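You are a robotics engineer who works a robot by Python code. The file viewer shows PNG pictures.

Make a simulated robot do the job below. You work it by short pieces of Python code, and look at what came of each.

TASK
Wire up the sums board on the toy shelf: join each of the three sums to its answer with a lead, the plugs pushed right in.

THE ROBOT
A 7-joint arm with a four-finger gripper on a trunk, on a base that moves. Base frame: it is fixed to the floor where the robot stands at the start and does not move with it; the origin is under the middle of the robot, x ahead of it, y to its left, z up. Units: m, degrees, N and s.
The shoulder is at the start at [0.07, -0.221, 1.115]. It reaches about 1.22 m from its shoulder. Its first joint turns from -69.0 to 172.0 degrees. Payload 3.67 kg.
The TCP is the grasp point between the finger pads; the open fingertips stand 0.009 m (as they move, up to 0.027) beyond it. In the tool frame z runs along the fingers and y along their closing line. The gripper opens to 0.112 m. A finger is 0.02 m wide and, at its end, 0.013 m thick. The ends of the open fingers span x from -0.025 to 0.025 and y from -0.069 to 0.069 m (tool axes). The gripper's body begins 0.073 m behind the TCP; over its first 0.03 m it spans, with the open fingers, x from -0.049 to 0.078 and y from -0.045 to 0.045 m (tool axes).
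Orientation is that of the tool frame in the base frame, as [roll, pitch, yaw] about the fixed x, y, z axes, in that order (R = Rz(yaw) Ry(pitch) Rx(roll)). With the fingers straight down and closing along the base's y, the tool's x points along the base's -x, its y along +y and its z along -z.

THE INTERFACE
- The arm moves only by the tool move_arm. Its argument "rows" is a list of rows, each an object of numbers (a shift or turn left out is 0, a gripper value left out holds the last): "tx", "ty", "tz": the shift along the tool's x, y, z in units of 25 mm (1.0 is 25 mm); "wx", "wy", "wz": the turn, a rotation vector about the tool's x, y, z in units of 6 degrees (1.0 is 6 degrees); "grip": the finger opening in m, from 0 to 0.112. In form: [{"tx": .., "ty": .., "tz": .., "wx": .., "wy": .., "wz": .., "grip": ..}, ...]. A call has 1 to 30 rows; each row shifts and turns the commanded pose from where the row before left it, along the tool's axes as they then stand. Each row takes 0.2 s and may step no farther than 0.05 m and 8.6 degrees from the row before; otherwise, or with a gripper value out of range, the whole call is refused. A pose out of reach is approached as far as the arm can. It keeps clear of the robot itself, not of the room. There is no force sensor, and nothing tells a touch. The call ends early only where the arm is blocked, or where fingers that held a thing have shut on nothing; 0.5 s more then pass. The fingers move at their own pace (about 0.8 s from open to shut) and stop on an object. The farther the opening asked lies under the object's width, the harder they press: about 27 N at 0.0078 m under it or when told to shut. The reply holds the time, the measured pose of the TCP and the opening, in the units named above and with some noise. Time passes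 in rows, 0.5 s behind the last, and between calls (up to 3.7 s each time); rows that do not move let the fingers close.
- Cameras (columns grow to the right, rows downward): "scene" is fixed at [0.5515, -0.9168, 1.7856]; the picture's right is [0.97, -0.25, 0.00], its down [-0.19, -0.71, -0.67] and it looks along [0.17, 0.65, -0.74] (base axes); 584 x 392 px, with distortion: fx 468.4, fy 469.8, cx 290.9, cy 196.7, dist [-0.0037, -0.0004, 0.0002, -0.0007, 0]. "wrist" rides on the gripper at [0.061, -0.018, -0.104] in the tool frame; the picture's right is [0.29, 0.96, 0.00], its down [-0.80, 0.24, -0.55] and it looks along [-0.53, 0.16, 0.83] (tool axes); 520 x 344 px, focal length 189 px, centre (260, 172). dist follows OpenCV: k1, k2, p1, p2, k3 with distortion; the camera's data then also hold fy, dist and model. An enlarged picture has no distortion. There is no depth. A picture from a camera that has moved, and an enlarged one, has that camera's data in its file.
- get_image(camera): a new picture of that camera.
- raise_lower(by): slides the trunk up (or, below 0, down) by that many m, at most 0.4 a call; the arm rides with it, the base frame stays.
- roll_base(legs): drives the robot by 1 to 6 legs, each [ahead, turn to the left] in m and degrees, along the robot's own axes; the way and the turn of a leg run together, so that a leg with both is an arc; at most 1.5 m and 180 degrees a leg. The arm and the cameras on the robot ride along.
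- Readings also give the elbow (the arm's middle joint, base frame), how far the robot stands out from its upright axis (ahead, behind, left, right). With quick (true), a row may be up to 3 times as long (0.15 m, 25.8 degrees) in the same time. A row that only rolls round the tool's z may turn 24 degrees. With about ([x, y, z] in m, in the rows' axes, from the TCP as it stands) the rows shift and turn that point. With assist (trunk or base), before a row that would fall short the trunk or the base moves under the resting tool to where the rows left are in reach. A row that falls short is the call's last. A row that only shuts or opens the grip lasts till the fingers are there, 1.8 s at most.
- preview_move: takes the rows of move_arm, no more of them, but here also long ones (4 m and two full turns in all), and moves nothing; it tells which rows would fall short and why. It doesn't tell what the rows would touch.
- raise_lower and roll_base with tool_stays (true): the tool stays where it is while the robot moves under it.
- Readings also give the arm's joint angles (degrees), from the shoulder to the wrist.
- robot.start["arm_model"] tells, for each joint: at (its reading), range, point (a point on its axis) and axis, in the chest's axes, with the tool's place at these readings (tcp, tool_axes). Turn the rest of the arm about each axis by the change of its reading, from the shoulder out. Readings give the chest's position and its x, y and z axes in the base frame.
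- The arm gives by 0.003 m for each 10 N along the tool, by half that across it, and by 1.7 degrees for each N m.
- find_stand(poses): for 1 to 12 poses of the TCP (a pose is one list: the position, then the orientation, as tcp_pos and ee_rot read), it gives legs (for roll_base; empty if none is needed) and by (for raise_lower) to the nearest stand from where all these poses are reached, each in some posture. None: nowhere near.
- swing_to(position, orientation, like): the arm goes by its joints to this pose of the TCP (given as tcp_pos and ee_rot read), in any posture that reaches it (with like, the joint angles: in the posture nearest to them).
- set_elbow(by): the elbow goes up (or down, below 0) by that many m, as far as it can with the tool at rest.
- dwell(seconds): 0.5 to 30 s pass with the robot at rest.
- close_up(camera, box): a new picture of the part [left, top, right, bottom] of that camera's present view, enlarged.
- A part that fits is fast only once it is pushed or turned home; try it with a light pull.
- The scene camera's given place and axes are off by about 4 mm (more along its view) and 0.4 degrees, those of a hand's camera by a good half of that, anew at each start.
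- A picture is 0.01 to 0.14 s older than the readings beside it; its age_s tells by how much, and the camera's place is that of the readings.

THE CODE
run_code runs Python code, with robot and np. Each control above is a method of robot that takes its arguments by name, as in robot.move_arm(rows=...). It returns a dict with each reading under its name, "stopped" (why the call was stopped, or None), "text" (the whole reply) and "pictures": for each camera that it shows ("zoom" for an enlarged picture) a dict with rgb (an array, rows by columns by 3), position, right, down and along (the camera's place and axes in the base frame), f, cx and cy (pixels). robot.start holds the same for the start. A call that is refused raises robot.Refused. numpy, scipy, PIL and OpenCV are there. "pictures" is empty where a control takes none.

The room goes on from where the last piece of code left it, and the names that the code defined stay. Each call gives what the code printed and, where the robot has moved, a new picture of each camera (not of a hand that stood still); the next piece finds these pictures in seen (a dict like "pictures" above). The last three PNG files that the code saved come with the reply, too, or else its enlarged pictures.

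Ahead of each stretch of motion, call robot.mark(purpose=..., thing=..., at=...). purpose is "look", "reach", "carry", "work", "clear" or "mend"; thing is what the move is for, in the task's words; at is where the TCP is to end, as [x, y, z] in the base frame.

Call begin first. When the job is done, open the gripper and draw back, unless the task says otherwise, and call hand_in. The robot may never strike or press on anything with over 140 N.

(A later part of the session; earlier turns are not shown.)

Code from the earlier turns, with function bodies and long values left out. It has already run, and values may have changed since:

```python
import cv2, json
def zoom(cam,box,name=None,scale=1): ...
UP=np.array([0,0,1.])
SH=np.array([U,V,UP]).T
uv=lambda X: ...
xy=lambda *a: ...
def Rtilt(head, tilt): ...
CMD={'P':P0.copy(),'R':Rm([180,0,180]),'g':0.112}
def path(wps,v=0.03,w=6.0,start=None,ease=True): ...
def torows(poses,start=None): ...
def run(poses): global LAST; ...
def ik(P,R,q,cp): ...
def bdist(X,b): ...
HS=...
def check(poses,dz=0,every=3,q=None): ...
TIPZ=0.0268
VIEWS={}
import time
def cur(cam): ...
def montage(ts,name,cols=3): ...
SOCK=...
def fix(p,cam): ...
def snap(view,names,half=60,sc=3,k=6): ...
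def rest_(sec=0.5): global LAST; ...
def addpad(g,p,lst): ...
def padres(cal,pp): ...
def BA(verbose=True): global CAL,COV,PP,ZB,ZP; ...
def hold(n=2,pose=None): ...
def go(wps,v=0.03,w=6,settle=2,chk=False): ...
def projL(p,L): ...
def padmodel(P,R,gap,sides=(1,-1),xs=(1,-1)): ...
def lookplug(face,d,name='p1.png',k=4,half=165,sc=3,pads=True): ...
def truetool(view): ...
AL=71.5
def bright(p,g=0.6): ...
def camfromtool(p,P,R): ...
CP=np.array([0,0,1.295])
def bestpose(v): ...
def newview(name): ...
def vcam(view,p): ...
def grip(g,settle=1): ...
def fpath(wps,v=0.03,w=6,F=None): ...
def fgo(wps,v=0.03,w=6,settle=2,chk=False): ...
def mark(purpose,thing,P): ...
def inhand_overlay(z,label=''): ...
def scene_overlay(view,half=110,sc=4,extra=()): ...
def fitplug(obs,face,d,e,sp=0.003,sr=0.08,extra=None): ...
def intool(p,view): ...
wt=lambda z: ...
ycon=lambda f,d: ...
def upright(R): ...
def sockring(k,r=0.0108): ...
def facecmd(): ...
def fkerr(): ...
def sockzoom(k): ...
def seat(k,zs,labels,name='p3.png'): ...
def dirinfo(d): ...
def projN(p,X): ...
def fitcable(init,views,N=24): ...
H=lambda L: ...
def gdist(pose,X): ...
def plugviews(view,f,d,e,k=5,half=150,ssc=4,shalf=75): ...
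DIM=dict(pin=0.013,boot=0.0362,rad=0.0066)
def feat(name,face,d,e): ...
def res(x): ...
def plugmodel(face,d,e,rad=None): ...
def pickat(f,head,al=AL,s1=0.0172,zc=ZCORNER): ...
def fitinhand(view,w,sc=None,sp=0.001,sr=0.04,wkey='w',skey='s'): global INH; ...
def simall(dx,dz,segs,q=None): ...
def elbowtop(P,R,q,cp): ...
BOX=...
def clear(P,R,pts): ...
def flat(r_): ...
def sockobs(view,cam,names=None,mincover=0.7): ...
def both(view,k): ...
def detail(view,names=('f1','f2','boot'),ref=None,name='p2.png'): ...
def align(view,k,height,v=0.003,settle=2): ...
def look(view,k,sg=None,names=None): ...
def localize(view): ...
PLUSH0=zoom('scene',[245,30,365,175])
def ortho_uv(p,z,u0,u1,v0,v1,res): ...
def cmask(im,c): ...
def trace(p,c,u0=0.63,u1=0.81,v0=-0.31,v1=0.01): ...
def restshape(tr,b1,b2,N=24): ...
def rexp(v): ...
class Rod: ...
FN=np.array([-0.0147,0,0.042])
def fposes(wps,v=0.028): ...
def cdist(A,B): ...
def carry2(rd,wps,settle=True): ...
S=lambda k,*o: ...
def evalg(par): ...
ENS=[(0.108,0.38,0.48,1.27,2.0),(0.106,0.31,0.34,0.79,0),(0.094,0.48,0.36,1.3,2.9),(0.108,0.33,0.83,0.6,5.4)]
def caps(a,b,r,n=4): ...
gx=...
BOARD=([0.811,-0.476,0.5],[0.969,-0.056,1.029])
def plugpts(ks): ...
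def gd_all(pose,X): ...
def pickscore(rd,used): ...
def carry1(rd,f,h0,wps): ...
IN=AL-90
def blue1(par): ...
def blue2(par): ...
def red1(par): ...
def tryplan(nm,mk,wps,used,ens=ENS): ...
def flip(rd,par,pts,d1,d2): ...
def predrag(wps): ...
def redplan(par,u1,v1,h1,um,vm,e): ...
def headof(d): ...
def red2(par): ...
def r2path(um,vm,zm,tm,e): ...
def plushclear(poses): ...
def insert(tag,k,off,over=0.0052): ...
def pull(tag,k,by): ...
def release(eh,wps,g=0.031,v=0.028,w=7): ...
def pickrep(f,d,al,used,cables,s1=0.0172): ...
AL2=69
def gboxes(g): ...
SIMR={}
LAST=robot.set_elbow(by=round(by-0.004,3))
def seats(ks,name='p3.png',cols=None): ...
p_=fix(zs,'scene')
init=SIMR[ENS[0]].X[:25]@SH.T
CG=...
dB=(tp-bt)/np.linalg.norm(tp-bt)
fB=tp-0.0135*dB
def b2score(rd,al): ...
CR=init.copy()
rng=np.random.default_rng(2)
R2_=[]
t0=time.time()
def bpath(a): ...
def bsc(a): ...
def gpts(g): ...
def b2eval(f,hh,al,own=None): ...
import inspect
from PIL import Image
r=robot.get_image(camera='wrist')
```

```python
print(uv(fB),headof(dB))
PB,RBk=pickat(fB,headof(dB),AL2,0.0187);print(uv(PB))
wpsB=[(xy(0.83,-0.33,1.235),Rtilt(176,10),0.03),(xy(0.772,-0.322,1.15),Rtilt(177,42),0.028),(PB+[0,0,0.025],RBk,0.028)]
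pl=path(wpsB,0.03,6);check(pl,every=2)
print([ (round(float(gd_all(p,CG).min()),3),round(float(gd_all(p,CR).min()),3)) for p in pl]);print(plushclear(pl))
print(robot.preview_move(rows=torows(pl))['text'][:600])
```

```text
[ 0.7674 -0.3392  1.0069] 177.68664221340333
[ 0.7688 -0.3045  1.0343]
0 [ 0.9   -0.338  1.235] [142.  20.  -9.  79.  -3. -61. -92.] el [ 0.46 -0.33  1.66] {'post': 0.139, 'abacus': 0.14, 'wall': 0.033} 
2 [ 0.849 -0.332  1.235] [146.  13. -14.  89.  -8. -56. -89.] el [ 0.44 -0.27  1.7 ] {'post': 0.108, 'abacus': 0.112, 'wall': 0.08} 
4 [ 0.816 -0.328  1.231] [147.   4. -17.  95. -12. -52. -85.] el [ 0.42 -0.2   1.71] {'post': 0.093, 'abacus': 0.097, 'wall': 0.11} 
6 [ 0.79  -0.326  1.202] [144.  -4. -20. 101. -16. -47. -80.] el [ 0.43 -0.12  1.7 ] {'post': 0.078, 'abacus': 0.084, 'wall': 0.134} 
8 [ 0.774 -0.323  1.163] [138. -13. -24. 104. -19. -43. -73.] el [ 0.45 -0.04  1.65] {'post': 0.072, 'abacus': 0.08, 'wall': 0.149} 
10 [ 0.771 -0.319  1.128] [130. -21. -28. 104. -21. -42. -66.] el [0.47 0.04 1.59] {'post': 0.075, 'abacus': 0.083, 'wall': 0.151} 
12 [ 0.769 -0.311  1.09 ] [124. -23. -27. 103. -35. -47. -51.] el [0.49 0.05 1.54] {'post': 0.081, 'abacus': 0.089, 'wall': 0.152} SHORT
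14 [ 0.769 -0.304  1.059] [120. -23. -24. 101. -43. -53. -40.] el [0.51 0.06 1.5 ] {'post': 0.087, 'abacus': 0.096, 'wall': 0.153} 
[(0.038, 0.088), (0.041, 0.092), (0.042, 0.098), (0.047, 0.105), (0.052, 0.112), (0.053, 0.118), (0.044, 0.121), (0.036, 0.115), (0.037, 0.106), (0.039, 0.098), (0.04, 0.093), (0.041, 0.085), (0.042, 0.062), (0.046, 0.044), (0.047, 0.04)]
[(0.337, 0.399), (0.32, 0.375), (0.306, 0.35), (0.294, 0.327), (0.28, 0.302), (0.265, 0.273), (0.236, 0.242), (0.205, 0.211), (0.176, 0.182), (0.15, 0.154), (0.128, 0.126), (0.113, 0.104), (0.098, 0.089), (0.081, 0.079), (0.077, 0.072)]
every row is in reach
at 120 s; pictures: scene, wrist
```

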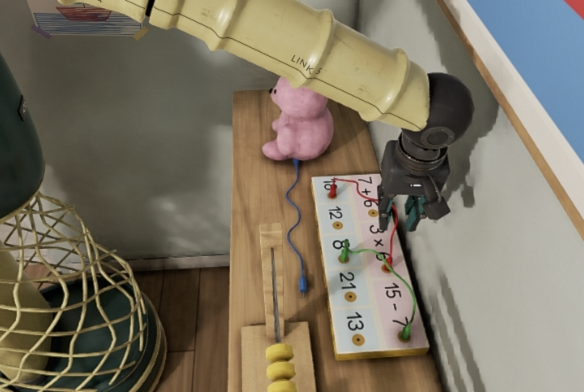

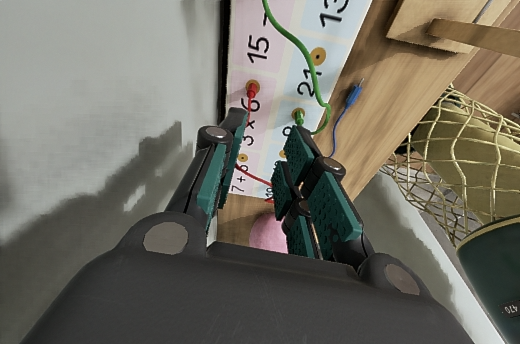

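```python
print([ (j['range']) for j in robot.start['arm_model']['joints']] if 'joints' in robot.start['arm_model'] else robot.start['arm_model'])
q1=check(pl+[(PB,RBk,0.028)],every=100)
FB=RBk.T@(fB-PB);print(FB,FN)
def fp2(W,F,v=0.028,g=0.014):
    pl=path(W[1:],v,6,start=(W[0][0],W[0][1],g));return [(p-R@F,R,g) for p,R,*_ in pl]
def Wof(wps,f,R0): return [(f,R0)]+[(f+xy(w[0]) if abs(w[0][2])<0.5 else xy(w[0]),Rtilt(w[1],w[2])) for w in wps]
for a in [(.67,-.335,1.14,176,30,208),(.72,-.335,1.14,176,30,208)]:
    wp=bpath(a);wp[0]=(wp[0][0],177,AL2-3);wp=wp[:3]+[(w[0],w[1],AL2-90) for w in wp[3:]]
    pp=fp2(Wof(wp,fB,RBk),FB);q2=check(pp,every=2,q=q1);print([round(float(gd_all(p,CG).min()),3) for p in pp])
    q3,pts=elbowtop(pp[-1][0],pp[-1][1],q2,CP);print(q3.round(0),uv(pts[3]),clear(pp[-1][0],pp[-1][1],pts))
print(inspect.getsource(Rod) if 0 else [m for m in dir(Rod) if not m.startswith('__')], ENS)
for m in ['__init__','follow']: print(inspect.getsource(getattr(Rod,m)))
```

```text
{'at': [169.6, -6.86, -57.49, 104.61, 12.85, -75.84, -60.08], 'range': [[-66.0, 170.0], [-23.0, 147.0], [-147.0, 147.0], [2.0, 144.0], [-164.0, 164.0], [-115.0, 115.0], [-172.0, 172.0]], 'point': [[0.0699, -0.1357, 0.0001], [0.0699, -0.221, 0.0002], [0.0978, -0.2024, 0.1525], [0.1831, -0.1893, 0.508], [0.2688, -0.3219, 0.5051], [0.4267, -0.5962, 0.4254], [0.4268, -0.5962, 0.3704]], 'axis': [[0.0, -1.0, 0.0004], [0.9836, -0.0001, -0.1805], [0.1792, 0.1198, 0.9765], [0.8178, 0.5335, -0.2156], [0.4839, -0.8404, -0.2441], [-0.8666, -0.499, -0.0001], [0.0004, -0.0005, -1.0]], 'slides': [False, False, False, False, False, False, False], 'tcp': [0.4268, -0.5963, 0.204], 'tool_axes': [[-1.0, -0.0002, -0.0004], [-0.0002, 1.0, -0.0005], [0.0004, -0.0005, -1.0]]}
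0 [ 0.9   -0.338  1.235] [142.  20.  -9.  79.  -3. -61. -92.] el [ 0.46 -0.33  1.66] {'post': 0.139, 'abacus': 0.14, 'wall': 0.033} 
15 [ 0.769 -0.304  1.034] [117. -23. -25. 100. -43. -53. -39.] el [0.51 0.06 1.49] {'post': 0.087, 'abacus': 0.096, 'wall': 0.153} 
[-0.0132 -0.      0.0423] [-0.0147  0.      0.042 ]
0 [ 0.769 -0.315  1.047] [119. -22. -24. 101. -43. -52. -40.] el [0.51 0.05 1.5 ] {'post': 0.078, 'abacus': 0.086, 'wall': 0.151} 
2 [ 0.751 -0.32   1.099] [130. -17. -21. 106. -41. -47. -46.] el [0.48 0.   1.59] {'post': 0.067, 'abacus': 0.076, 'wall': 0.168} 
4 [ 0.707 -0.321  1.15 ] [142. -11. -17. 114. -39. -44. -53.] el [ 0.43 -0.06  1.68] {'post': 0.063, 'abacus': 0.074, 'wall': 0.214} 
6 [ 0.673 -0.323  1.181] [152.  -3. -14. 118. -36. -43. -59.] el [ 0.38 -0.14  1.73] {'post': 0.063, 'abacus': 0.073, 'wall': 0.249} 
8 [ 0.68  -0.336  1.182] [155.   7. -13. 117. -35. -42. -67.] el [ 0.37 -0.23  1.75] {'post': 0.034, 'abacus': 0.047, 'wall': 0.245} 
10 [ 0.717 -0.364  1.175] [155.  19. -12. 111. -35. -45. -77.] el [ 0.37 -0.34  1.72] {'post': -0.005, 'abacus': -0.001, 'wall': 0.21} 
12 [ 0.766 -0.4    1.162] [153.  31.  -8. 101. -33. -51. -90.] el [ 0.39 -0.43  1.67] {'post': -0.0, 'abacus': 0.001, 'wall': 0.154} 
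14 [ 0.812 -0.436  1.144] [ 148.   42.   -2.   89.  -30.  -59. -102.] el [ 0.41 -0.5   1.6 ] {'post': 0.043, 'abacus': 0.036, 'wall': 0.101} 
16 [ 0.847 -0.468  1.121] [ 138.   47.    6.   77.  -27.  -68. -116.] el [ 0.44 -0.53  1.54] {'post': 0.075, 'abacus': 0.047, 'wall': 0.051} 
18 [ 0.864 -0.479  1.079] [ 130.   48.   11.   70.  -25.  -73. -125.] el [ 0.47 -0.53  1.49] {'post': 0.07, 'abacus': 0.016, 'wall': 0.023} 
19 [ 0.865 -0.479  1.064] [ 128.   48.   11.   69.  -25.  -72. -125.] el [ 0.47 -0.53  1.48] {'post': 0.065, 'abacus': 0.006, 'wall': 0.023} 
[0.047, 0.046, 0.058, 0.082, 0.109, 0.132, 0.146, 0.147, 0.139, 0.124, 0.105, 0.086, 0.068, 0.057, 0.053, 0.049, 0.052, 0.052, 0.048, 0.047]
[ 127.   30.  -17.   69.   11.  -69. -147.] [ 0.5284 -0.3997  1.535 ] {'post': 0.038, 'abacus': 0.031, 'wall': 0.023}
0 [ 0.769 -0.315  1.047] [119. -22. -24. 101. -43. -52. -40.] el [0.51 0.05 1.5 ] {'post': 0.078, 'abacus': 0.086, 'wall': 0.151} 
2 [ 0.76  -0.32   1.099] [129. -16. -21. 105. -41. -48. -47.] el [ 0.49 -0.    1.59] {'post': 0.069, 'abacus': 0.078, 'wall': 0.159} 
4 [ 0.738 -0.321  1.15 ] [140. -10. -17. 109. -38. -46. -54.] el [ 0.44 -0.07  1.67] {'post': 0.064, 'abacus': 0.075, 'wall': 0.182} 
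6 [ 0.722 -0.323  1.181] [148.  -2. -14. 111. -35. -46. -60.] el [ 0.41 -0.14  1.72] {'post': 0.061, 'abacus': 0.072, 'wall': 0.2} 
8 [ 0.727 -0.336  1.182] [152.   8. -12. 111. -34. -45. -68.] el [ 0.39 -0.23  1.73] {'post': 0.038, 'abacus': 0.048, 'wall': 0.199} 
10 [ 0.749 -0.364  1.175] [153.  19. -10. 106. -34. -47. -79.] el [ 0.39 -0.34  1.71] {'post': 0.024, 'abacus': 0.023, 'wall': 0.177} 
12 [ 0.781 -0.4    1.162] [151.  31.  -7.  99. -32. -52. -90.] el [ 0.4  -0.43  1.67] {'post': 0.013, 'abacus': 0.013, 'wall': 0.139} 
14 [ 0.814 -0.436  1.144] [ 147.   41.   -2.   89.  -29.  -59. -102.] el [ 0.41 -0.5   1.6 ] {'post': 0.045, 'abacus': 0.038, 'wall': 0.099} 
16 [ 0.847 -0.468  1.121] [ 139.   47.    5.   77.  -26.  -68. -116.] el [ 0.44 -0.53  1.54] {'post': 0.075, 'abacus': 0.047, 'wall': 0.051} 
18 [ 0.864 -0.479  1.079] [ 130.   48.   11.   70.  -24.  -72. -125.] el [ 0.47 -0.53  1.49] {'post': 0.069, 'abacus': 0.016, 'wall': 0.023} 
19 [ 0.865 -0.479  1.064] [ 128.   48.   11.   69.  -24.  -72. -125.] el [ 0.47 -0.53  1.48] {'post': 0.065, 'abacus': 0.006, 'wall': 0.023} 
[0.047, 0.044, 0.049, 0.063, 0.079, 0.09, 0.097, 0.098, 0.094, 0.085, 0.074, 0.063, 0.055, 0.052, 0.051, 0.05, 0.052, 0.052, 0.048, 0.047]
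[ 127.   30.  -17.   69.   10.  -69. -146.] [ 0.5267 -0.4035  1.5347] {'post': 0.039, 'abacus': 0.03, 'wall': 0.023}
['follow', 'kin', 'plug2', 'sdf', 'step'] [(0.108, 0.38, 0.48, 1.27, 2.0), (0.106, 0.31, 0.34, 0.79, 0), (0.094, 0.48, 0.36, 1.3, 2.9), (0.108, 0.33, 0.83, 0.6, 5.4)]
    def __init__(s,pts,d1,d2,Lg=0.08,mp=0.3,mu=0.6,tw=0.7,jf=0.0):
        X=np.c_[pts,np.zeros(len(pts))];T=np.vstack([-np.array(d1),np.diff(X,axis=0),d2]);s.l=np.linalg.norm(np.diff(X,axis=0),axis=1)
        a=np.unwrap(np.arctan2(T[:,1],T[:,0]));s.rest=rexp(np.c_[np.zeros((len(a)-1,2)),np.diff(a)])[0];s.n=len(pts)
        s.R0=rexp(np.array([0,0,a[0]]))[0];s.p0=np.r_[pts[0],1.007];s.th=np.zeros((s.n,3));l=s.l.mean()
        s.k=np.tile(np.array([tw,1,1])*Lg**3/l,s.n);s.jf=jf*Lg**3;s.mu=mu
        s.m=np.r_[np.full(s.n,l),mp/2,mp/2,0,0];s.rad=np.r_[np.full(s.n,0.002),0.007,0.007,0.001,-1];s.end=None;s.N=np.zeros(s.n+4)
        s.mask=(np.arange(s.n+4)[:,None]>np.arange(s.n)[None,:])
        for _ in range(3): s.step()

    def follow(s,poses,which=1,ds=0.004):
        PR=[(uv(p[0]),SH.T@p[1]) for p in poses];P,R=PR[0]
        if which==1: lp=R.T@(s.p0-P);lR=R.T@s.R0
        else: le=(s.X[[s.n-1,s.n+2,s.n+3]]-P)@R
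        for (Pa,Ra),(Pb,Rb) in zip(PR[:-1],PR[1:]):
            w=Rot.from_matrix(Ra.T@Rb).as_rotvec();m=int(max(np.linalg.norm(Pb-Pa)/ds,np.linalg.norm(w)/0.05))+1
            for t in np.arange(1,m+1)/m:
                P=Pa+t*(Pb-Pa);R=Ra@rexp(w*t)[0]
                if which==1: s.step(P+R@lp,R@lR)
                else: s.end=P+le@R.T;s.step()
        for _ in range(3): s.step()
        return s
at 120 s; pictures: none, as the robot has not moved
```

```python
import time
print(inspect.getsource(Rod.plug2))
I2=AL2-90
def bp2(a,b,e=208): return [((0,-.014,.016),177,AL2-3),(a[:3],a[3],a[4]),(b[:3],b[3],b[4]),(S('13',-.018,.022,.062),e-10,I2+7),(S('13',-.002,0,.032),e,I2),(S('13'),e,I2)]
cands={'A':bp2((.68,-.335,1.13,176,38),(.785,-.365,1.13,184,8)),
       'B':bp2((.70,-.36,1.09,176,48),(.785,-.365,1.13,184,8)),
       'C':bp2((.72,-.375,1.09,176,50),(.79,-.385,1.13,184,14)),
       'D':bp2((.66,-.35,1.09,170,48),(.785,-.365,1.13,184,8))}
for k,wp in cands.items():
    t0=time.time();pp=fp2(Wof(wp,fB,RBk),FB);q=q1.copy();cl=[]
    for P,R,g in pp[:-2]:
        q,pts,e=ik(P,R,q,CP);cl.append(list(clear(P,R,pts).values()))
    print(k,len(pp),'post/abacus/wall',np.min(cl,0),'green',min(round(float(gd_all(p,CG).min()),3) for p in pp))
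    for par in ENS[:3]:
        rd,f,h0=blue1(par);carry1(rd,f,h0,wp);print('   ',rd.plug2())
    print(time.time()-t0)
```

```text
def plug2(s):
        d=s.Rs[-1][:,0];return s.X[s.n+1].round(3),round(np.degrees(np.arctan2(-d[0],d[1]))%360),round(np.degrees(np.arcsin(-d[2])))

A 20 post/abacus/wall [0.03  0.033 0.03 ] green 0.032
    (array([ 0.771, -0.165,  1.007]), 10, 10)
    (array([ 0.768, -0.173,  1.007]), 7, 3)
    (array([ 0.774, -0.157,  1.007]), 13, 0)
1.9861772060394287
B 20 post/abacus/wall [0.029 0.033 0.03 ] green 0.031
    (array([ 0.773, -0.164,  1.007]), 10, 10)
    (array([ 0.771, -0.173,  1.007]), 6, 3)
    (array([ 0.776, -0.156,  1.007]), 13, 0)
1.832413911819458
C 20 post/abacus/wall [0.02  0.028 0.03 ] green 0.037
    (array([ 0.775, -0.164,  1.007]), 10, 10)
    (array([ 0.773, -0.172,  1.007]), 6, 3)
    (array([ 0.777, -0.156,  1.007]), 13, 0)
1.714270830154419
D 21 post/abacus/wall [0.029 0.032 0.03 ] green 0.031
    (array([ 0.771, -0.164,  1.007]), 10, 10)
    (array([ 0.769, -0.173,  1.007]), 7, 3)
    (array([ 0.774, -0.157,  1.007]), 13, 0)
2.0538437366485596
at 120 s; pictures: none, as the robot has not moved
```

```python
def evalc(wp,ens=(0,2)):
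    pp=fp2(Wof(wp,fB,RBk),FB);q=q1.copy();cl=[]
    for P,R,g in pp[:-2]:
        q,pts,e=ik(P,R,q,CP);cl.append(list(clear(P,R,pts).values()))
    cl=np.min(cl,0);gr=min(round(float(gd_all(p,CG).min()),3) for p in pp)
    if cl[:2].min()<0.02 or gr<0.02: return None
    out=[]
    for i in ens:
        rd,f,h0=blue1(ENS[i]);carry1(rd,f,h0,wp);out.append(rd.plug2())
    return len(pp),cl,gr,out
rng=np.random.default_rng(1);t0=time.time();RES=[]
while time.time()-t0<50:
    a=(rng.uniform(.65,.76),rng.uniform(-.37,-.3),rng.uniform(1.05,1.17),rng.uniform(170,215),rng.uniform(30,60))
    b=(rng.uniform(.775,.82),rng.uniform(-.43,-.35),rng.uniform(1.08,1.17),rng.uniform(180,225),rng.uniform(-10,35))
    r=evalc(bp2(a,b))
    if r: RES.append((a,b,r))
RES.sort(key=lambda x:np.mean([o[0][0] for o in x[2][3]]))
for a,b,r in RES[:14]: print(np.round(a,3).tolist(),np.round(b,3).tolist(),r[0],r[1][:2],r[2],[(o[0][:2].tolist(),o[1],o[2]) for o in r[3]])
for u_,hh in((.775,10),(.768,10),(.76,10),(.75,15),(.75,5)):
    print(u_,hh,[b2eval(xy(u_,-.165,1.007),hh,al) for al in(50,58)])
```

```text
[0.665, -0.331, 1.119, 175.922, 51.482] [0.8, -0.396, 1.163, 218.516, -0.056] 26 [0.023 0.027] 0.043 [([0.747, -0.172], 16, 8), ([0.75, -0.163], 18, 0)]
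[0.667, -0.336, 1.157, 189.022, 47.685] [0.776, -0.376, 1.163, 217.207, 29.848] 25 [0.025 0.027] 0.042 [([0.751, -0.169], 15, 10), ([0.756, -0.16], 16, 0)]
[0.671, -0.332, 1.104, 213.078, 58.625] [0.811, -0.376, 1.156, 222.244, -8.982] 27 [0.035 0.034] 0.029 [([0.754, -0.169], 15, 9), ([0.759, -0.159], 16, 0)]
[0.742, -0.305, 1.104, 202.854, 42.921] [0.788, -0.378, 1.165, 216.194, 2.834] 22 [0.026 0.028] 0.042 [([0.757, -0.167], 14, 9), ([0.761, -0.159], 16, 0)]
[0.684, -0.33, 1.167, 204.86, 53.734] [0.809, -0.382, 1.163, 211.033, 12.516] 23 [0.042 0.031] 0.035 [([0.759, -0.166], 13, 9), ([0.763, -0.158], 15, 0)]
[0.725, -0.315, 1.073, 206.106, 35.74] [0.779, -0.362, 1.158, 219.444, 11.236] 23 [0.029 0.03 ] 0.04 [([0.76, -0.167], 14, 9), ([0.764, -0.158], 16, 0)]
[0.722, -0.34, 1.154, 198.446, 54.308] [0.79, -0.387, 1.098, 224.826, 0.945] 25 [0.023 0.026] 0.041 [([0.759, -0.167], 13, 10), ([0.765, -0.158], 15, 0)]
[0.719, -0.313, 1.162, 177.3, 54.66] [0.81, -0.411, 1.107, 223.069, 6.291] 27 [0.029 0.029] 0.041 [([0.759, -0.167], 14, 9), ([0.765, -0.159], 15, 0)]
[0.71, -0.344, 1.154, 211.167, 48.955] [0.819, -0.371, 1.155, 220.262, 2.236] 24 [0.044 0.032] 0.022 [([0.761, -0.165], 13, 9), ([0.766, -0.157], 14, 0)]
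[0.758, -0.344, 1.08, 174.987, 43.087] [0.811, -0.411, 1.156, 212.028, -0.958] 22 [0.033 0.032] 0.043 [([0.762, -0.171], 11, 8), ([0.767, -0.164], 14, 0)]
[0.698, -0.309, 1.096, 192.679, 57.907] [0.785, -0.372, 1.124, 215.432, 6.185] 23 [0.028 0.03 ] 0.039 [([0.764, -0.165], 13, 10), ([0.769, -0.157], 15, 0)]
[0.693, -0.302, 1.125, 201.213, 45.646] [0.789, -0.398, 1.165, 189.054, 34.47] 24 [0.031 0.033] 0.042 [([0.767, -0.164], 12, 10), ([0.77, -0.157], 14, 0)]
[0.701, -0.364, 1.126, 197.737, 30.962] [0.811, -0.367, 1.162, 210.164, 21.179] 23 [0.027 0.032] 0.025 [([0.767, -0.165], 12, 9), ([0.77, -0.156], 14, 0)]
[0.742, -0.366, 1.149, 206.574, 57.719] [0.805, -0.417, 1.12, 199.774, 18.455] 23 [0.02  0.024] 0.042 [([0.767, -0.164], 12, 9), ([0.771, -0.156], 13, 0)]
0.775 10 [{'board': 0.002, 'post': 0.045, 'plugs': 0.016, 'green': 0.0}, {'board': 0.0, 'post': 0.024, 'plugs': 0.009, 'green': 0.0}]
0.768 10 [{'board': 0.004, 'post': 0.043, 'plugs': 0.021, 'green': 0.007}, {'board': 0.001, 'post': 0.022, 'plugs': 0.016, 'green': 0.007}]
0.76 10 [{'board': 0.011, 'post': 0.04, 'plugs': 0.029, 'green': 0.015}, {'board': 0.009, 'post': 0.019, 'plugs': 0.024, 'green': 0.014}]
0.75 15 [{'board': 0.017, 'post': 0.045, 'plugs': 0.029, 'green': 0.009}, {'board': 0.013, 'post': 0.026, 'plugs': 0.022, 'green': 0.005}]
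0.75 5 [{'board': 0.025, 'post': 0.022, 'plugs': 0.047, 'green': 0.04}, {'board': 0.023, 'post': 0.006, 'plugs': 0.045, 'green': 0.04}]
at 120 s; pictures: none, as the robot has not moved
```

```python
mark('reach','plug of the blue lead',PB)
go(wpsB,0.03,6,settle=1);fkerr()
newview('B1');VIEWS['B1']['sg']=np.array([.001]*3+[.0015]*3)
eB=np.cross(np.cross(dB,UP),dB)
pw,ps=plugviews('B1',fB,dB,UP)
```

```text
stopped: None | uvz [ 0.7685 -0.3023  1.0619] err mm [-0.3  2.1  2.6] rot err [0.45 0.2  0.21] gap 0.028
   q [124.7, -5.6, -6.4, 101.1, -65.2, -69.2, -26.6] elbow [ 0.5398 -0.0809  1.5592] chest [0.0002, 0.0, 1.294]
   fk-cmd mm [-1.5  1.8  2. ] [0.34 0.32 0.27]
wrist {'tip': [276.6, 72.6], 'f0': [275.3, 105.2], 'f1': [297.1, 117.2], 'f7': [248.6, 105.1], 'boot': [238.7, 290.5]}
scene {'tip': [295.1, 262.2], 'f0': [293.8, 213.9], 'f1': [278.6, 217.5], 'f7': [308.7, 216.9], 'boot': [288.7, 129.7]}
at 125 s; pictures: scene, wrist, p1.png
```

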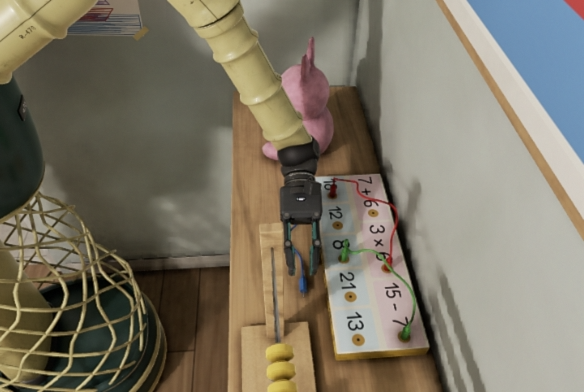

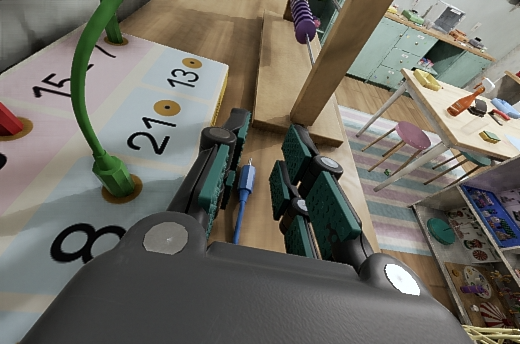

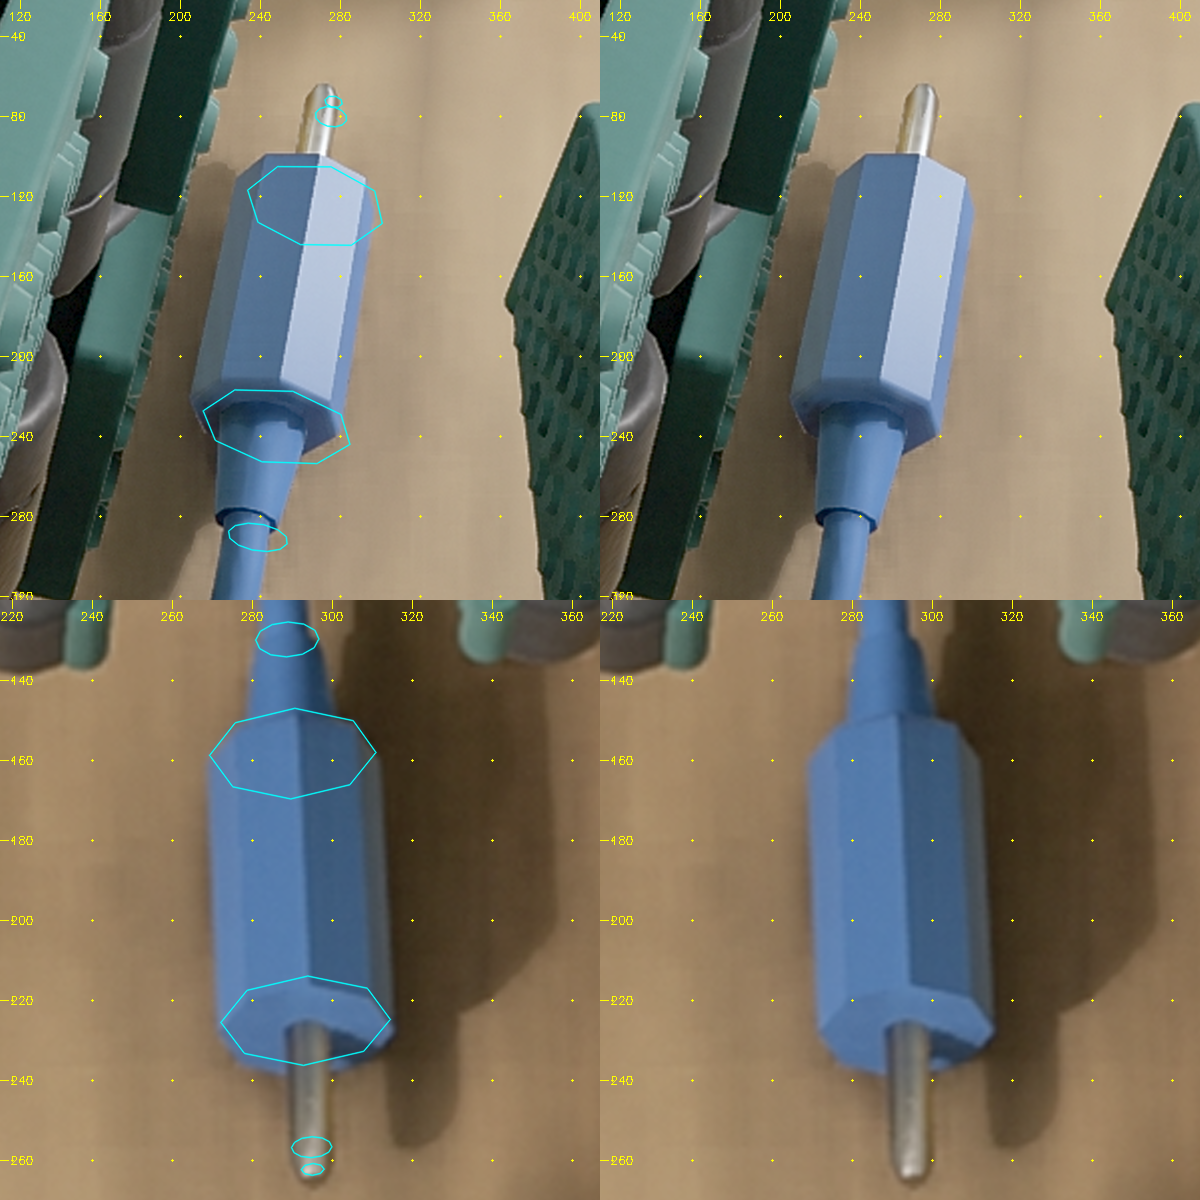

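```python
VIEWS['B1']['sg']=np.array([.002]*3+[.004]*3)
sockobs('B1','wrist',['13','21'],mincover=0.4);localize('B1')
Pt,Rt=truetool('B1');print((uv(Pt-CMD['P'])*1000).round(1))
pw=vcam('B1',VIEWS['B1']['z']['w']);ps=fix(VIEWS['B1']['z']['s'],'scene')
ob=[(pw,'tip',(272,66),1.5),(pw,'f0',(270,99),1.2),(pw,'f1',(292.5,110.5),1.2),(pw,'f7',(243,99),1.2),(pw,'boot',(233,283),2),(ps,'tip',(295,264),2),(ps,'f0',(294,216),1.5),(ps,'f1',(278.5,219.5),2),(ps,'f7',(309.5,219),2)]
fB2,dB2,eB2=fitplug(ob,fB,dB,UP);print(uv(fB2),uv(dB2),headof(dB2),uv(eB2))
```

```text
B1 13 [257.8 163.1] r 0.0111 cover 1.00 used
B1 21 [255.6 161.5] r 0.0111 cover 1.00 used
   loc [-0.4  0.2 -0.8 -0.9  0.3 -0.1] res [-0.   0.1  0.  -0. ]
[-1.2  1.1  0.2]
res [ 0.5  0.4  0.4 -0.1  0.   0.3  0.7 -0.1  0.1  0.4  1.   0.2  1.4  0.1  1.1  0.   0.7  0.1] sd [0.0002 0.0002 0.0005 0.019  0.031  0.0089]
[ 0.768  -0.3399  1.0065] [-0.0434 -0.9991  0.0025] 177.50991950509737 [0.0111 0.002  0.9999]
at 125 s; pictures: 687_zoom.png, 688_zoom.png
```

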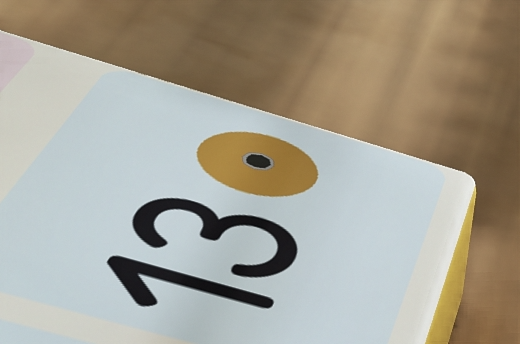

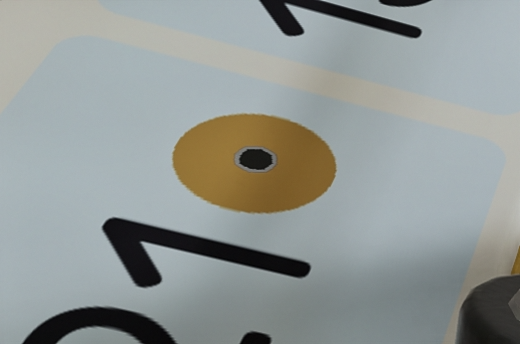

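```python
fB,dB=fB2.copy(),dB2.copy();fB[2]=1.0068
PB,RBk=pickat(fB,headof(dB),AL2,0.0187);PB=PB+xy(0.0006,-0.0005,0)
print(bdist(PB+gx@RBk.T,BOARD).min())
mark('reach','plug of the blue lead',PB)
go([(PB,RBk)],v=0.009,settle=1);fkerr()
newview('B2');VIEWS['B2']['sg']=np.array([.002]*3+[.003]*3);sockobs('B2','wrist',['13','21'],mincover=0.4);localize('B2')
Pt,Rt=truetool('B2');print((uv(Pt-CMD['P'])*1000).round(1),'face in tool',Rt.T@(fB-Pt),'corner',uv(Pt+Rt@[-.025,0,TIPZ]))
pw,ps=plugviews('B2',fB,dB,UP)
```

```text
0.0056165850805081075
stopped: None | uvz [ 0.7687 -0.3044  1.0351] err mm [-1.4  1.2  0.8] rot err [0.5  0.2  0.07] gap 0.028
   q [122.2, -5.6, -6.8, 100.1, -65.3, -68.3, -25.4] elbow [ 0.5504 -0.0744  1.541 ] chest [0.0004, -0.0002, 1.294]
   fk-cmd mm [-2.3  0.4  1.4] [0.44 0.18 0.11]
B2 13 [252.9 172.9] r 0.0108 cover 1.00 used
B2 21 [250.6 173.1] r 0.0109 cover 1.00 used
   loc [-0.7  0.3  0.6  1.   0.2  0. ] res [-0.  -0.2  0.   0.1]
[-1.8  0.3  1.4] face in tool [-0.0149 -0.0009  0.0425] corner [ 0.7678 -0.3216  1.0029]
wrist {'tip': [279.4, 65.5], 'f0': [280.0, 95.9], 'f1': [304.1, 110.7], 'f7': [249.8, 96.1], 'boot': [240.6, 298.7]}
scene {'tip': [293.8, 264.8], 'f0': [292.6, 215.9], 'f1': [277.3, 219.5], 'f7': [307.7, 219.0], 'boot': [287.7, 130.9]}
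at 126 s; pictures: scene, wrist, p1.png
```

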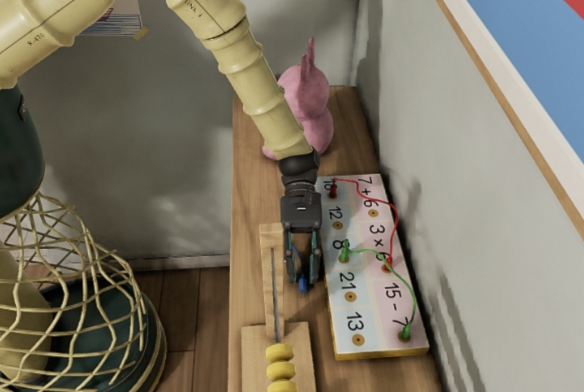

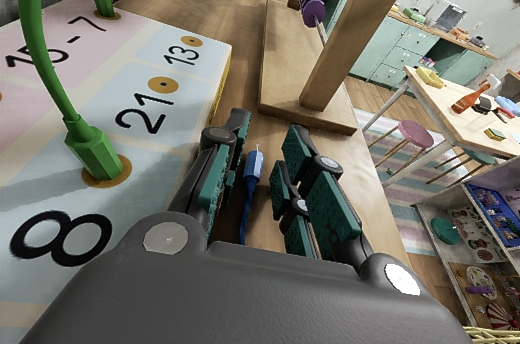

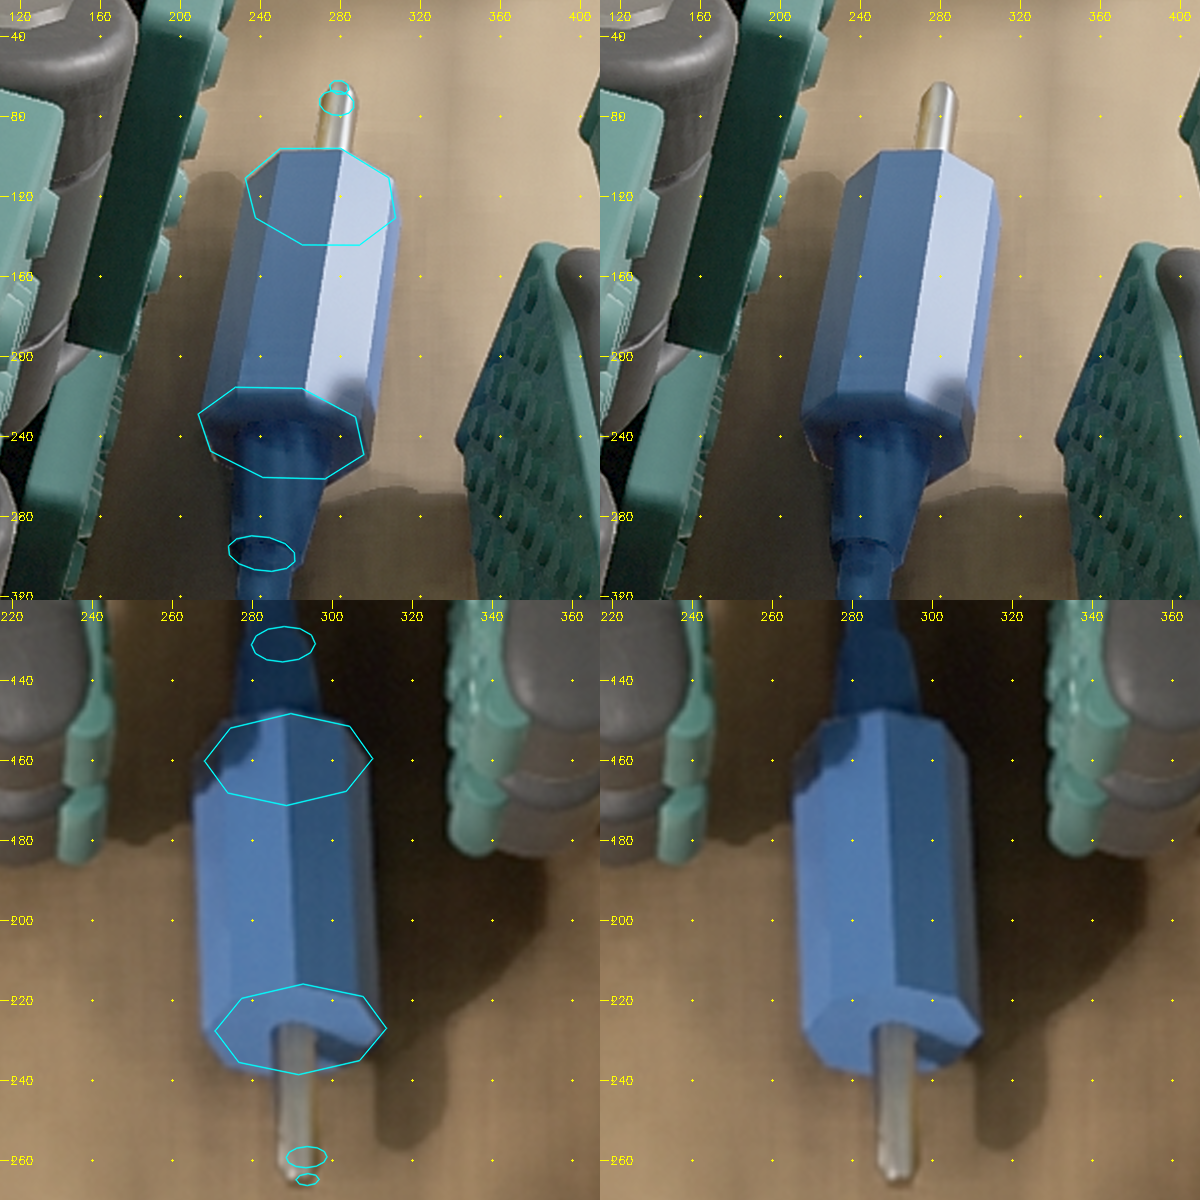

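```python
P1=CMD['P']+xy(0.0005,0,-0.0012)
run([(P1,CMD['R'],0.024),(P1,CMD['R'],0.005),(P1,CMD['R'],0.005)]);fkerr()
newview('B3');VIEWS['B3']['sg']=np.array([.002]*3+[.003]*3);sockobs('B3','wrist',['13','21'],mincover=0.4);localize('B3')
Pt,Rt=truetool('B3');INH=dict(face=Rt.T@(fB-Pt),d=Rt.T@dB,e=Rt.T@UP);INH['face'][1]=0;print(INH,'corner',uv(Pt+Rt@[-.025,0,TIPZ]))
detail('B3',('tip','f0','f1','f7','boot'))
```

```text
stopped: None | uvz [ 0.7681 -0.3053  1.0349] err mm [-2.5  0.4  1.8] rot err [0.5  0.3  0.07] gap 0.014
   q [122.1, -5.7, -6.9, 99.9, -65.3, -68.4, -25.4] elbow [ 0.5509 -0.0741  1.541 ] chest [0.0002, -0.0001, 1.294]
   fk-cmd mm [-1.4  0.4  3.1] [0.5  0.37 0.21]
B3 13 [258.8 160.4] r 0.0111 cover 1.00 used
B3 21 [250.8 158.3] r 0.0111 cover 1.00 used
   loc [-1.1  0.6 -0.4  0.8  0.1 -0.5] res [-0.1 -0.2  0.1  0.2]
{'face': array([-0.0135,  0.    ,  0.0423]), 'd': array([0.3549, 0.0061, 0.9349]), 'e': array([ 0.9358, -0.0055, -0.3525])} corner [ 0.7683 -0.3213  1.0015]
{'tip': [273.2, 13.0], 'f0': [274.7, 48.7], 'f1': [303.4, 66.4], 'f7': [238.5, 49.0], 'boot': [228.8, 290.4]}
at 127 s; pictures: scene, wrist, p2.png
```

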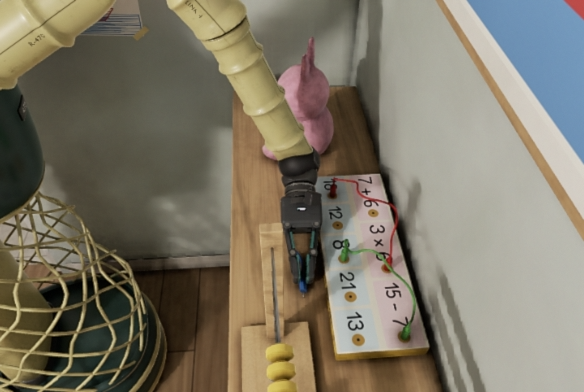

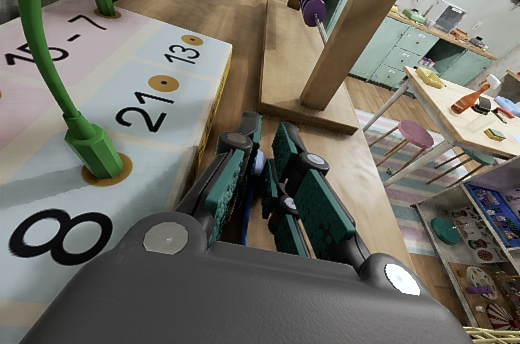

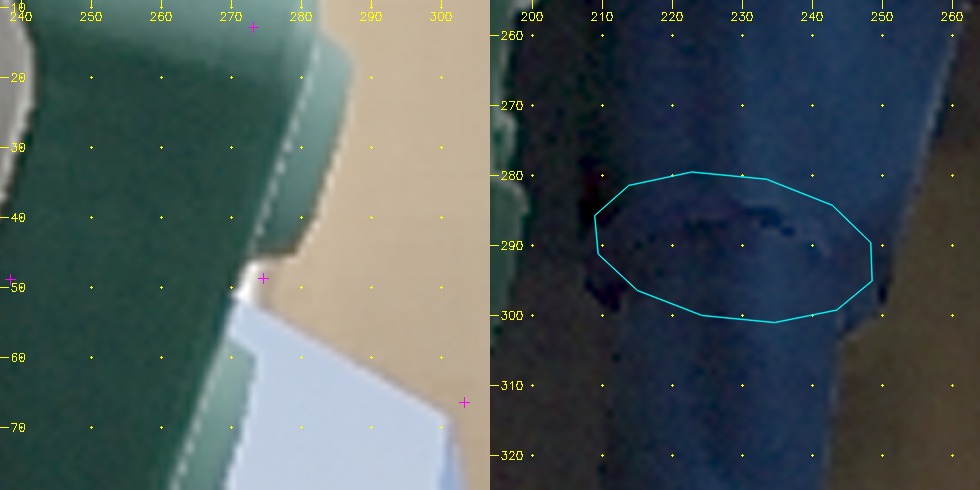

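```python
fitinhand('B3',{'f0':(271.5,51),'f1':(300.7,68.2),'boot':(228.5,295)},None,0.0007,0.02,wkey='d')
FB=INH['face'];q1=np.array(LAST['joint angles']);CP=np.array([0,0,1.2945])
def bp3(a,b,c,e=208): return [((0,-.016,.016),177,AL2-3),(a[:3],a[3],a[4]),(b[:3],b[3],b[4]),(S('13',*c[:3]),c[3],c[4]),(S('13',-.002,0,.032),e,I2),(S('13'),e,I2)]
for a,b,c in [((.745,-.345,1.09,185,48),(.785,-.378,1.16,214,5),(-.012,.014,.08,212,I2+3)),
              ((.72,-.335,1.10,190,48),(.785,-.378,1.165,216,5),(-.012,.014,.085,214,I2+3)),
              ((.70,-.335,1.11,185,48),(.79,-.382,1.165,218,3),(-.012,.014,.085,214,I2+3)),
              ((.76,-.355,1.10,192,45),(.795,-.39,1.17,222,5),(-.01,.012,.10,220,I2+3)),
              ((.745,-.345,1.11,195,45),(.795,-.39,1.18,225,5),(-.01,.012,.10,220,I2+3)),
              ((.745,-.345,1.11,185,45),(.795,-.39,1.19,205,5),(-.01,.012,.12,208,I2+3))]:
    r=evalc(bp3(a,b,c),(0,1,2,3));print(a,b,c);print('   ',r and (r[0],r[1],r[2],[(o[0].tolist(),o[1],o[2]) for o in r[3]]))
```

```text
res [ 0.2  0.   0.   0.1  0.2 -0.3] sd [0.0003 0.0002 0.0005 0.0116 0.0133 0.0165]
{'face': array([-0.0138, -0.0003,  0.042 ]), 'd': array([ 0.3591, -0.006 ,  0.9333]), 'e': array([ 0.9341, -0.0106, -0.3568])}
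(0.745, -0.345, 1.09, 185, 48) (0.785, -0.378, 1.16, 214, 5) (-0.012, 0.014, 0.08, 212, -18)
    (21, array([0.025, 0.026, 0.025]), 0.046, [([0.758, -0.173, 1.007], 13, 10), ([0.75, -0.185, 1.007], 7, 2), ([0.762, -0.163, 1.007], 16, 0), ([0.76, -0.17, 1.007], 17, 17)])
(0.72, -0.335, 1.1, 190, 48) (0.785, -0.378, 1.165, 216, 5) (-0.012, 0.014, 0.085, 214, -18)
    (21, array([0.024, 0.027, 0.024]), 0.046, [([0.754, -0.177, 1.007], 13, 10), ([0.743, -0.191, 1.007], 7, 2), ([0.757, -0.167, 1.007], 17, 0), ([0.756, -0.173, 1.007], 18, 17)])
(0.7, -0.335, 1.11, 185, 48) (0.79, -0.382, 1.165, 218, 3) (-0.012, 0.014, 0.085, 214, -18)
    (22, array([0.024, 0.027, 0.024]), 0.046, [([0.751, -0.177, 1.007], 14, 10), ([0.741, -0.191, 1.007], 8, 2), ([0.754, -0.167, 1.007], 17, 0), ([0.754, -0.174, 1.007], 19, 17)])
(0.76, -0.355, 1.1, 192, 45) (0.795, -0.39, 1.17, 222, 5) (-0.01, 0.012, 0.1, 220, -18)
    (22, array([0.025, 0.027, 0.016]), 0.045, [([0.753, -0.191, 1.007], 7, 10), ([0.746, -0.204, 1.007], 359, 1), ([0.759, -0.179, 1.007], 12, 0), ([0.753, -0.19, 1.007], 18, 23)])
(0.745, -0.345, 1.11, 195, 45) (0.795, -0.39, 1.18, 225, 5) (-0.01, 0.012, 0.1, 220, -18)
    (23, array([0.025, 0.028, 0.017]), 0.046, [([0.746, -0.192, 1.007], 10, 11), ([0.738, -0.207, 1.007], 1, 1), ([0.753, -0.179, 1.007], 14, 0), ([0.747, -0.19, 1.007], 21, 23)])
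(0.745, -0.345, 1.11, 185, 45) (0.795, -0.39, 1.19, 205, 5) (-0.01, 0.012, 0.12, 208, -18)
    (22, array([0.027, 0.025, 0.026]), 0.045, [([0.763, -0.202, 1.007], 359, 5), ([0.752, -0.217, 1.007], 352, 0), ([0.769, -0.189, 1.007], 5, 0), ([0.765, -0.2, 1.007], 14, 27)])
at 127 s; pictures: none, as the robot has not moved
```

```python
wp=bp3((.745,-.345,1.09,185,48),(.787,-.376,1.16,214,5),(-.010,.010,.07,211,I2+2))
W=Wof(wp,facecmd(),CMD['R'])[1:5]
pl=fpath(W,0.026,6);check(pl,every=3);print([round(p[2],3) for p in pl][:3],plushclear(pl[:4]))
print(robot.preview_move(rows=torows(pl))['text'][:300])
mark('carry','plug of the blue lead, to 13',SOCK['13']-Rtilt(208,I2)@INH['face'])
run(pl+hold(1,pl[-1]));fkerr()
```

```text
0 [ 0.771 -0.318  1.043] [123.  -4.  -7. 100. -65. -67. -27.] el [ 0.55 -0.09  1.55] {'post': 0.075, 'abacus': 0.083, 'wall': 0.149} 
3 [ 0.746 -0.322  1.116] [139.   3.  -4. 110. -68. -57. -34.] el [ 0.48 -0.17  1.66] {'post': 0.064, 'abacus': 0.074, 'wall': 0.19} 
6 [ 0.747 -0.334  1.16 ] [148.  14.  -2. 112. -67. -53. -51.] el [ 0.42 -0.28  1.7 ] {'post': 0.053, 'abacus': 0.063, 'wall': 0.185} 
9 [ 0.764 -0.355  1.191] [154.  28.   1. 108. -62. -54. -74.] el [ 0.38 -0.4   1.69] {'post': 0.04, 'abacus': 0.047, 'wall': 0.157} 
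12 [ 0.789 -0.381  1.203] [155.  41.   6. 100. -54. -61. -96.] el [ 0.37 -0.5   1.63] {'post': 0.027, 'abacus': 0.03, 'wall': 0.118} 
15 [ 0.829 -0.432  1.17 ] [ 144.   50.   13.   84.  -42.  -71. -112.] el [ 0.4  -0.55  1.55] {'post': 0.065, 'abacus': 0.058, 'wall': 0.062} 
17 [ 0.856 -0.468  1.134] [ 134.   52.   17.   73.  -35.  -77. -120.] el [ 0.44 -0.55  1.5 ] {'post': 0.083, 'abacus': 0.051, 'wall': 0.029} 
[0.005, 0.005, 0.005] [(0.091, 0.097), (0.104, 0.11), (0.122, 0.128), (0.134, 0.14)]
every row is in reach
stopped: None | uvz [ 0.855  -0.4667  1.1354] err mm [-0.5  1.1  0.9] rot err [ 0.14  0.2  -0.19] gap 0.014
   q [135.0, 51.7, 16.6, 73.2, -34.5, -76.7, -119.7] elbow [ 0.4327 -0.5534  1.5073] chest [0.0005, -0.0003, 1.2945]
   fk-cmd mm [-2.3  0.8  1.9] [ 0.14  0.19 -0.21]
at 131 s; pictures: scene, wrist
```

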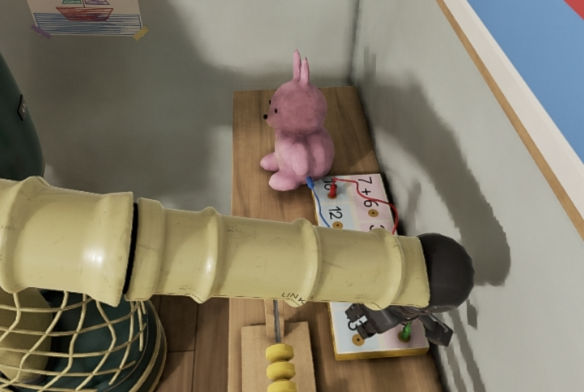

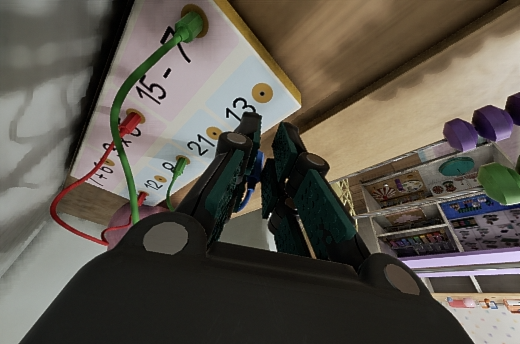

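```python
z=zoom('scene',[245,30,365,175]);print(type(PLUSH0))
A0=PLUSH0['rgb'] if isinstance(PLUSH0,dict) else PLUSH0
Image.fromarray(np.hstack([A0,z['rgb']])).resize((2*(A0.shape[1]+z['rgb'].shape[1]),2*A0.shape[0]),Image.LANCZOS).save('p1.png');PLUSH2=z
z2=zoom('scene',[270,140,410,240]);Image.fromarray(z2['rgb']).resize((2*z2['rgb'].shape[1],2*z2['rgb'].shape[0]),Image.LANCZOS).save('p2.png');print(A0.shape,z['rgb'].shape,z2['rgb'].shape)
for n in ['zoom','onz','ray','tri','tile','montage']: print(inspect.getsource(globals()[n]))
```

```text
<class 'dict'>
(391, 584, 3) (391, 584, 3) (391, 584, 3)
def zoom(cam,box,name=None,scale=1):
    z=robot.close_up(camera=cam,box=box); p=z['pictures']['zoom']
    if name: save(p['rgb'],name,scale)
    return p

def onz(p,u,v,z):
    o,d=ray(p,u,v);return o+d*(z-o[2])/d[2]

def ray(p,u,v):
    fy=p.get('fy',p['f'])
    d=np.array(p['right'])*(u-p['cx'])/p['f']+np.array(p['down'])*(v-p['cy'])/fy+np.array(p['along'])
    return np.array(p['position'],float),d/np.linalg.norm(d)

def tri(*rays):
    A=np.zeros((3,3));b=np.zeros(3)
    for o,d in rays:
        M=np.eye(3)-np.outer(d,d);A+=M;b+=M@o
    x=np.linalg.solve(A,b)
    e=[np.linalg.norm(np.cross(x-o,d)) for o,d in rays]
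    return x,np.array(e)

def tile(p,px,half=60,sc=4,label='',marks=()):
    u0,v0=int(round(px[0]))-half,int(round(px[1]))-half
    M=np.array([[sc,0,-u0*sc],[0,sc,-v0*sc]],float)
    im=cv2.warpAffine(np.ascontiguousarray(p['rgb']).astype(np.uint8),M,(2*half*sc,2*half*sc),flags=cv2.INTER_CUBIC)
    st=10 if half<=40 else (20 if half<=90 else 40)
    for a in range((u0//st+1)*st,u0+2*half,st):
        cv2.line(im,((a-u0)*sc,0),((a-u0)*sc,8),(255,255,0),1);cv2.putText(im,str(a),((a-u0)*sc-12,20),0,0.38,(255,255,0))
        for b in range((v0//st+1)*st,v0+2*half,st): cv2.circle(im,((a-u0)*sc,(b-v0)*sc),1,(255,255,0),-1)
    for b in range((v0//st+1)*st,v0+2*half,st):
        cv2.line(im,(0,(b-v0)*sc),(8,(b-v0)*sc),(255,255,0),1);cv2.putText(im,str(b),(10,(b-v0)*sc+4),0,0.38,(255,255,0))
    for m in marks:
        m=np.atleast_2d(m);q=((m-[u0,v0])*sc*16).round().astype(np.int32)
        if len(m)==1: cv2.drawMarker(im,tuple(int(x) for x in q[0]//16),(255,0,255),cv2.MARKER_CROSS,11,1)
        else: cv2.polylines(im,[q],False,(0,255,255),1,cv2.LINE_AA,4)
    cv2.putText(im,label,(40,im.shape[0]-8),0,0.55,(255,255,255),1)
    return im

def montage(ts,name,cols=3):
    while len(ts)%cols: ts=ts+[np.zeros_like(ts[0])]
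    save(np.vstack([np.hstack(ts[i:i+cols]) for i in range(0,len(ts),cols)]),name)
at 131 s; pictures: p2.png
```

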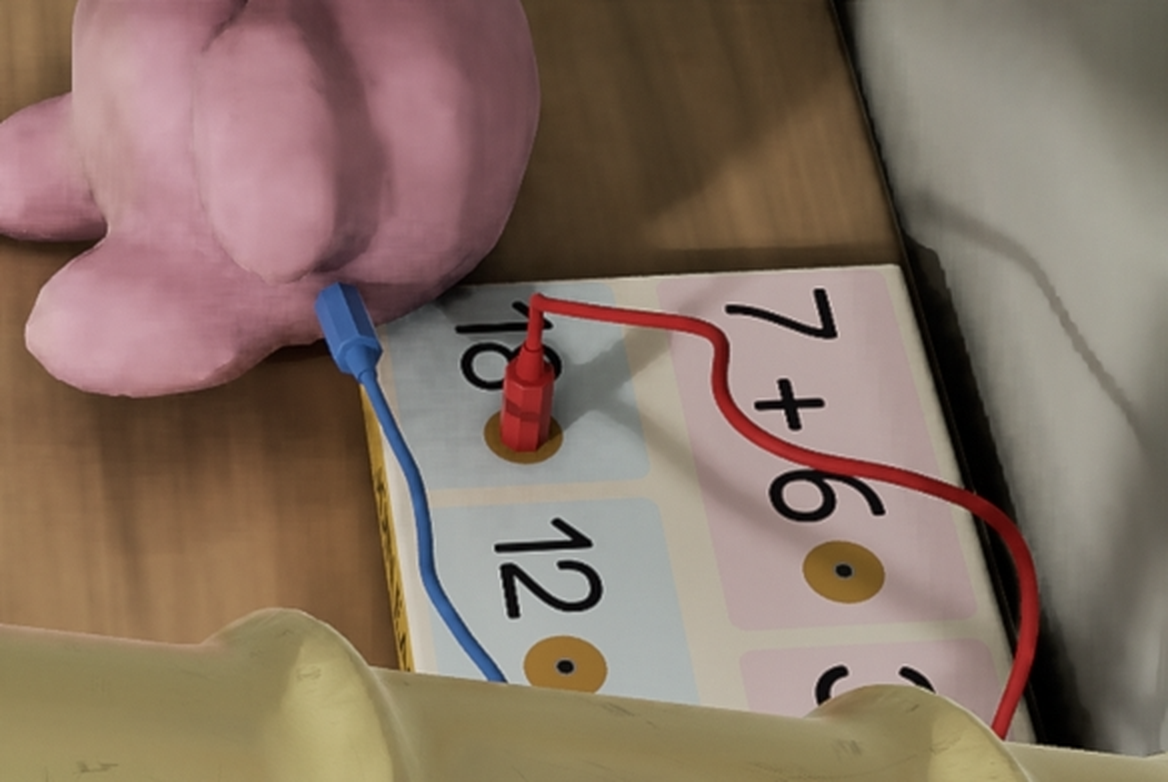

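```python
def fullgrid(p,sc=2,marks=(),box=None,st=20):
    l,t,r,b=box or (0,0,p['rgb'].shape[1],p['rgb'].shape[0])
    M=np.array([[sc,0,-l*sc],[0,sc,-t*sc]],float);im=cv2.warpAffine(np.ascontiguousarray(p['rgb']).astype(np.uint8),M,(int((r-l)*sc),int((b-t)*sc)),flags=cv2.INTER_CUBIC)
    for a in range((l//st+1)*st,r,st):
        cv2.putText(im,str(a),(int((a-l)*sc)-12,12),0,0.36,(255,255,0))
        for c in range((t//st+1)*st,b,st): cv2.circle(im,(int((a-l)*sc),int((c-t)*sc)),1,(255,255,0),-1)
    for c in range((t//st+1)*st,b,st): cv2.putText(im,str(c),(0,int((c-t)*sc)+4),0,0.36,(255,255,0))
    for m in marks:
        m=np.atleast_2d(m);q=((m-[l,t])*sc*16).round().astype(np.int32)
        if len(m)==1: cv2.drawMarker(im,tuple(int(x) for x in q[0]//16),(0,255,0),cv2.MARKER_CROSS,11,1)
        else: cv2.polylines(im,[q],False,(0,255,255),1,cv2.LINE_AA,4)
    return im
montage([fullgrid(p,2.4,box=(170,0,430,391)) for p in (PLUSH0,PLUSH2)],'p1.png',2)
st0=robot.start['pictures']['scene'];montage([fullgrid(p,4,box=(225,25,375,215),st=10) for p in (st0,cur('scene'))],'p3.png',2)
```

```text
at 131 s; pictures: p1.png, p3.png
```

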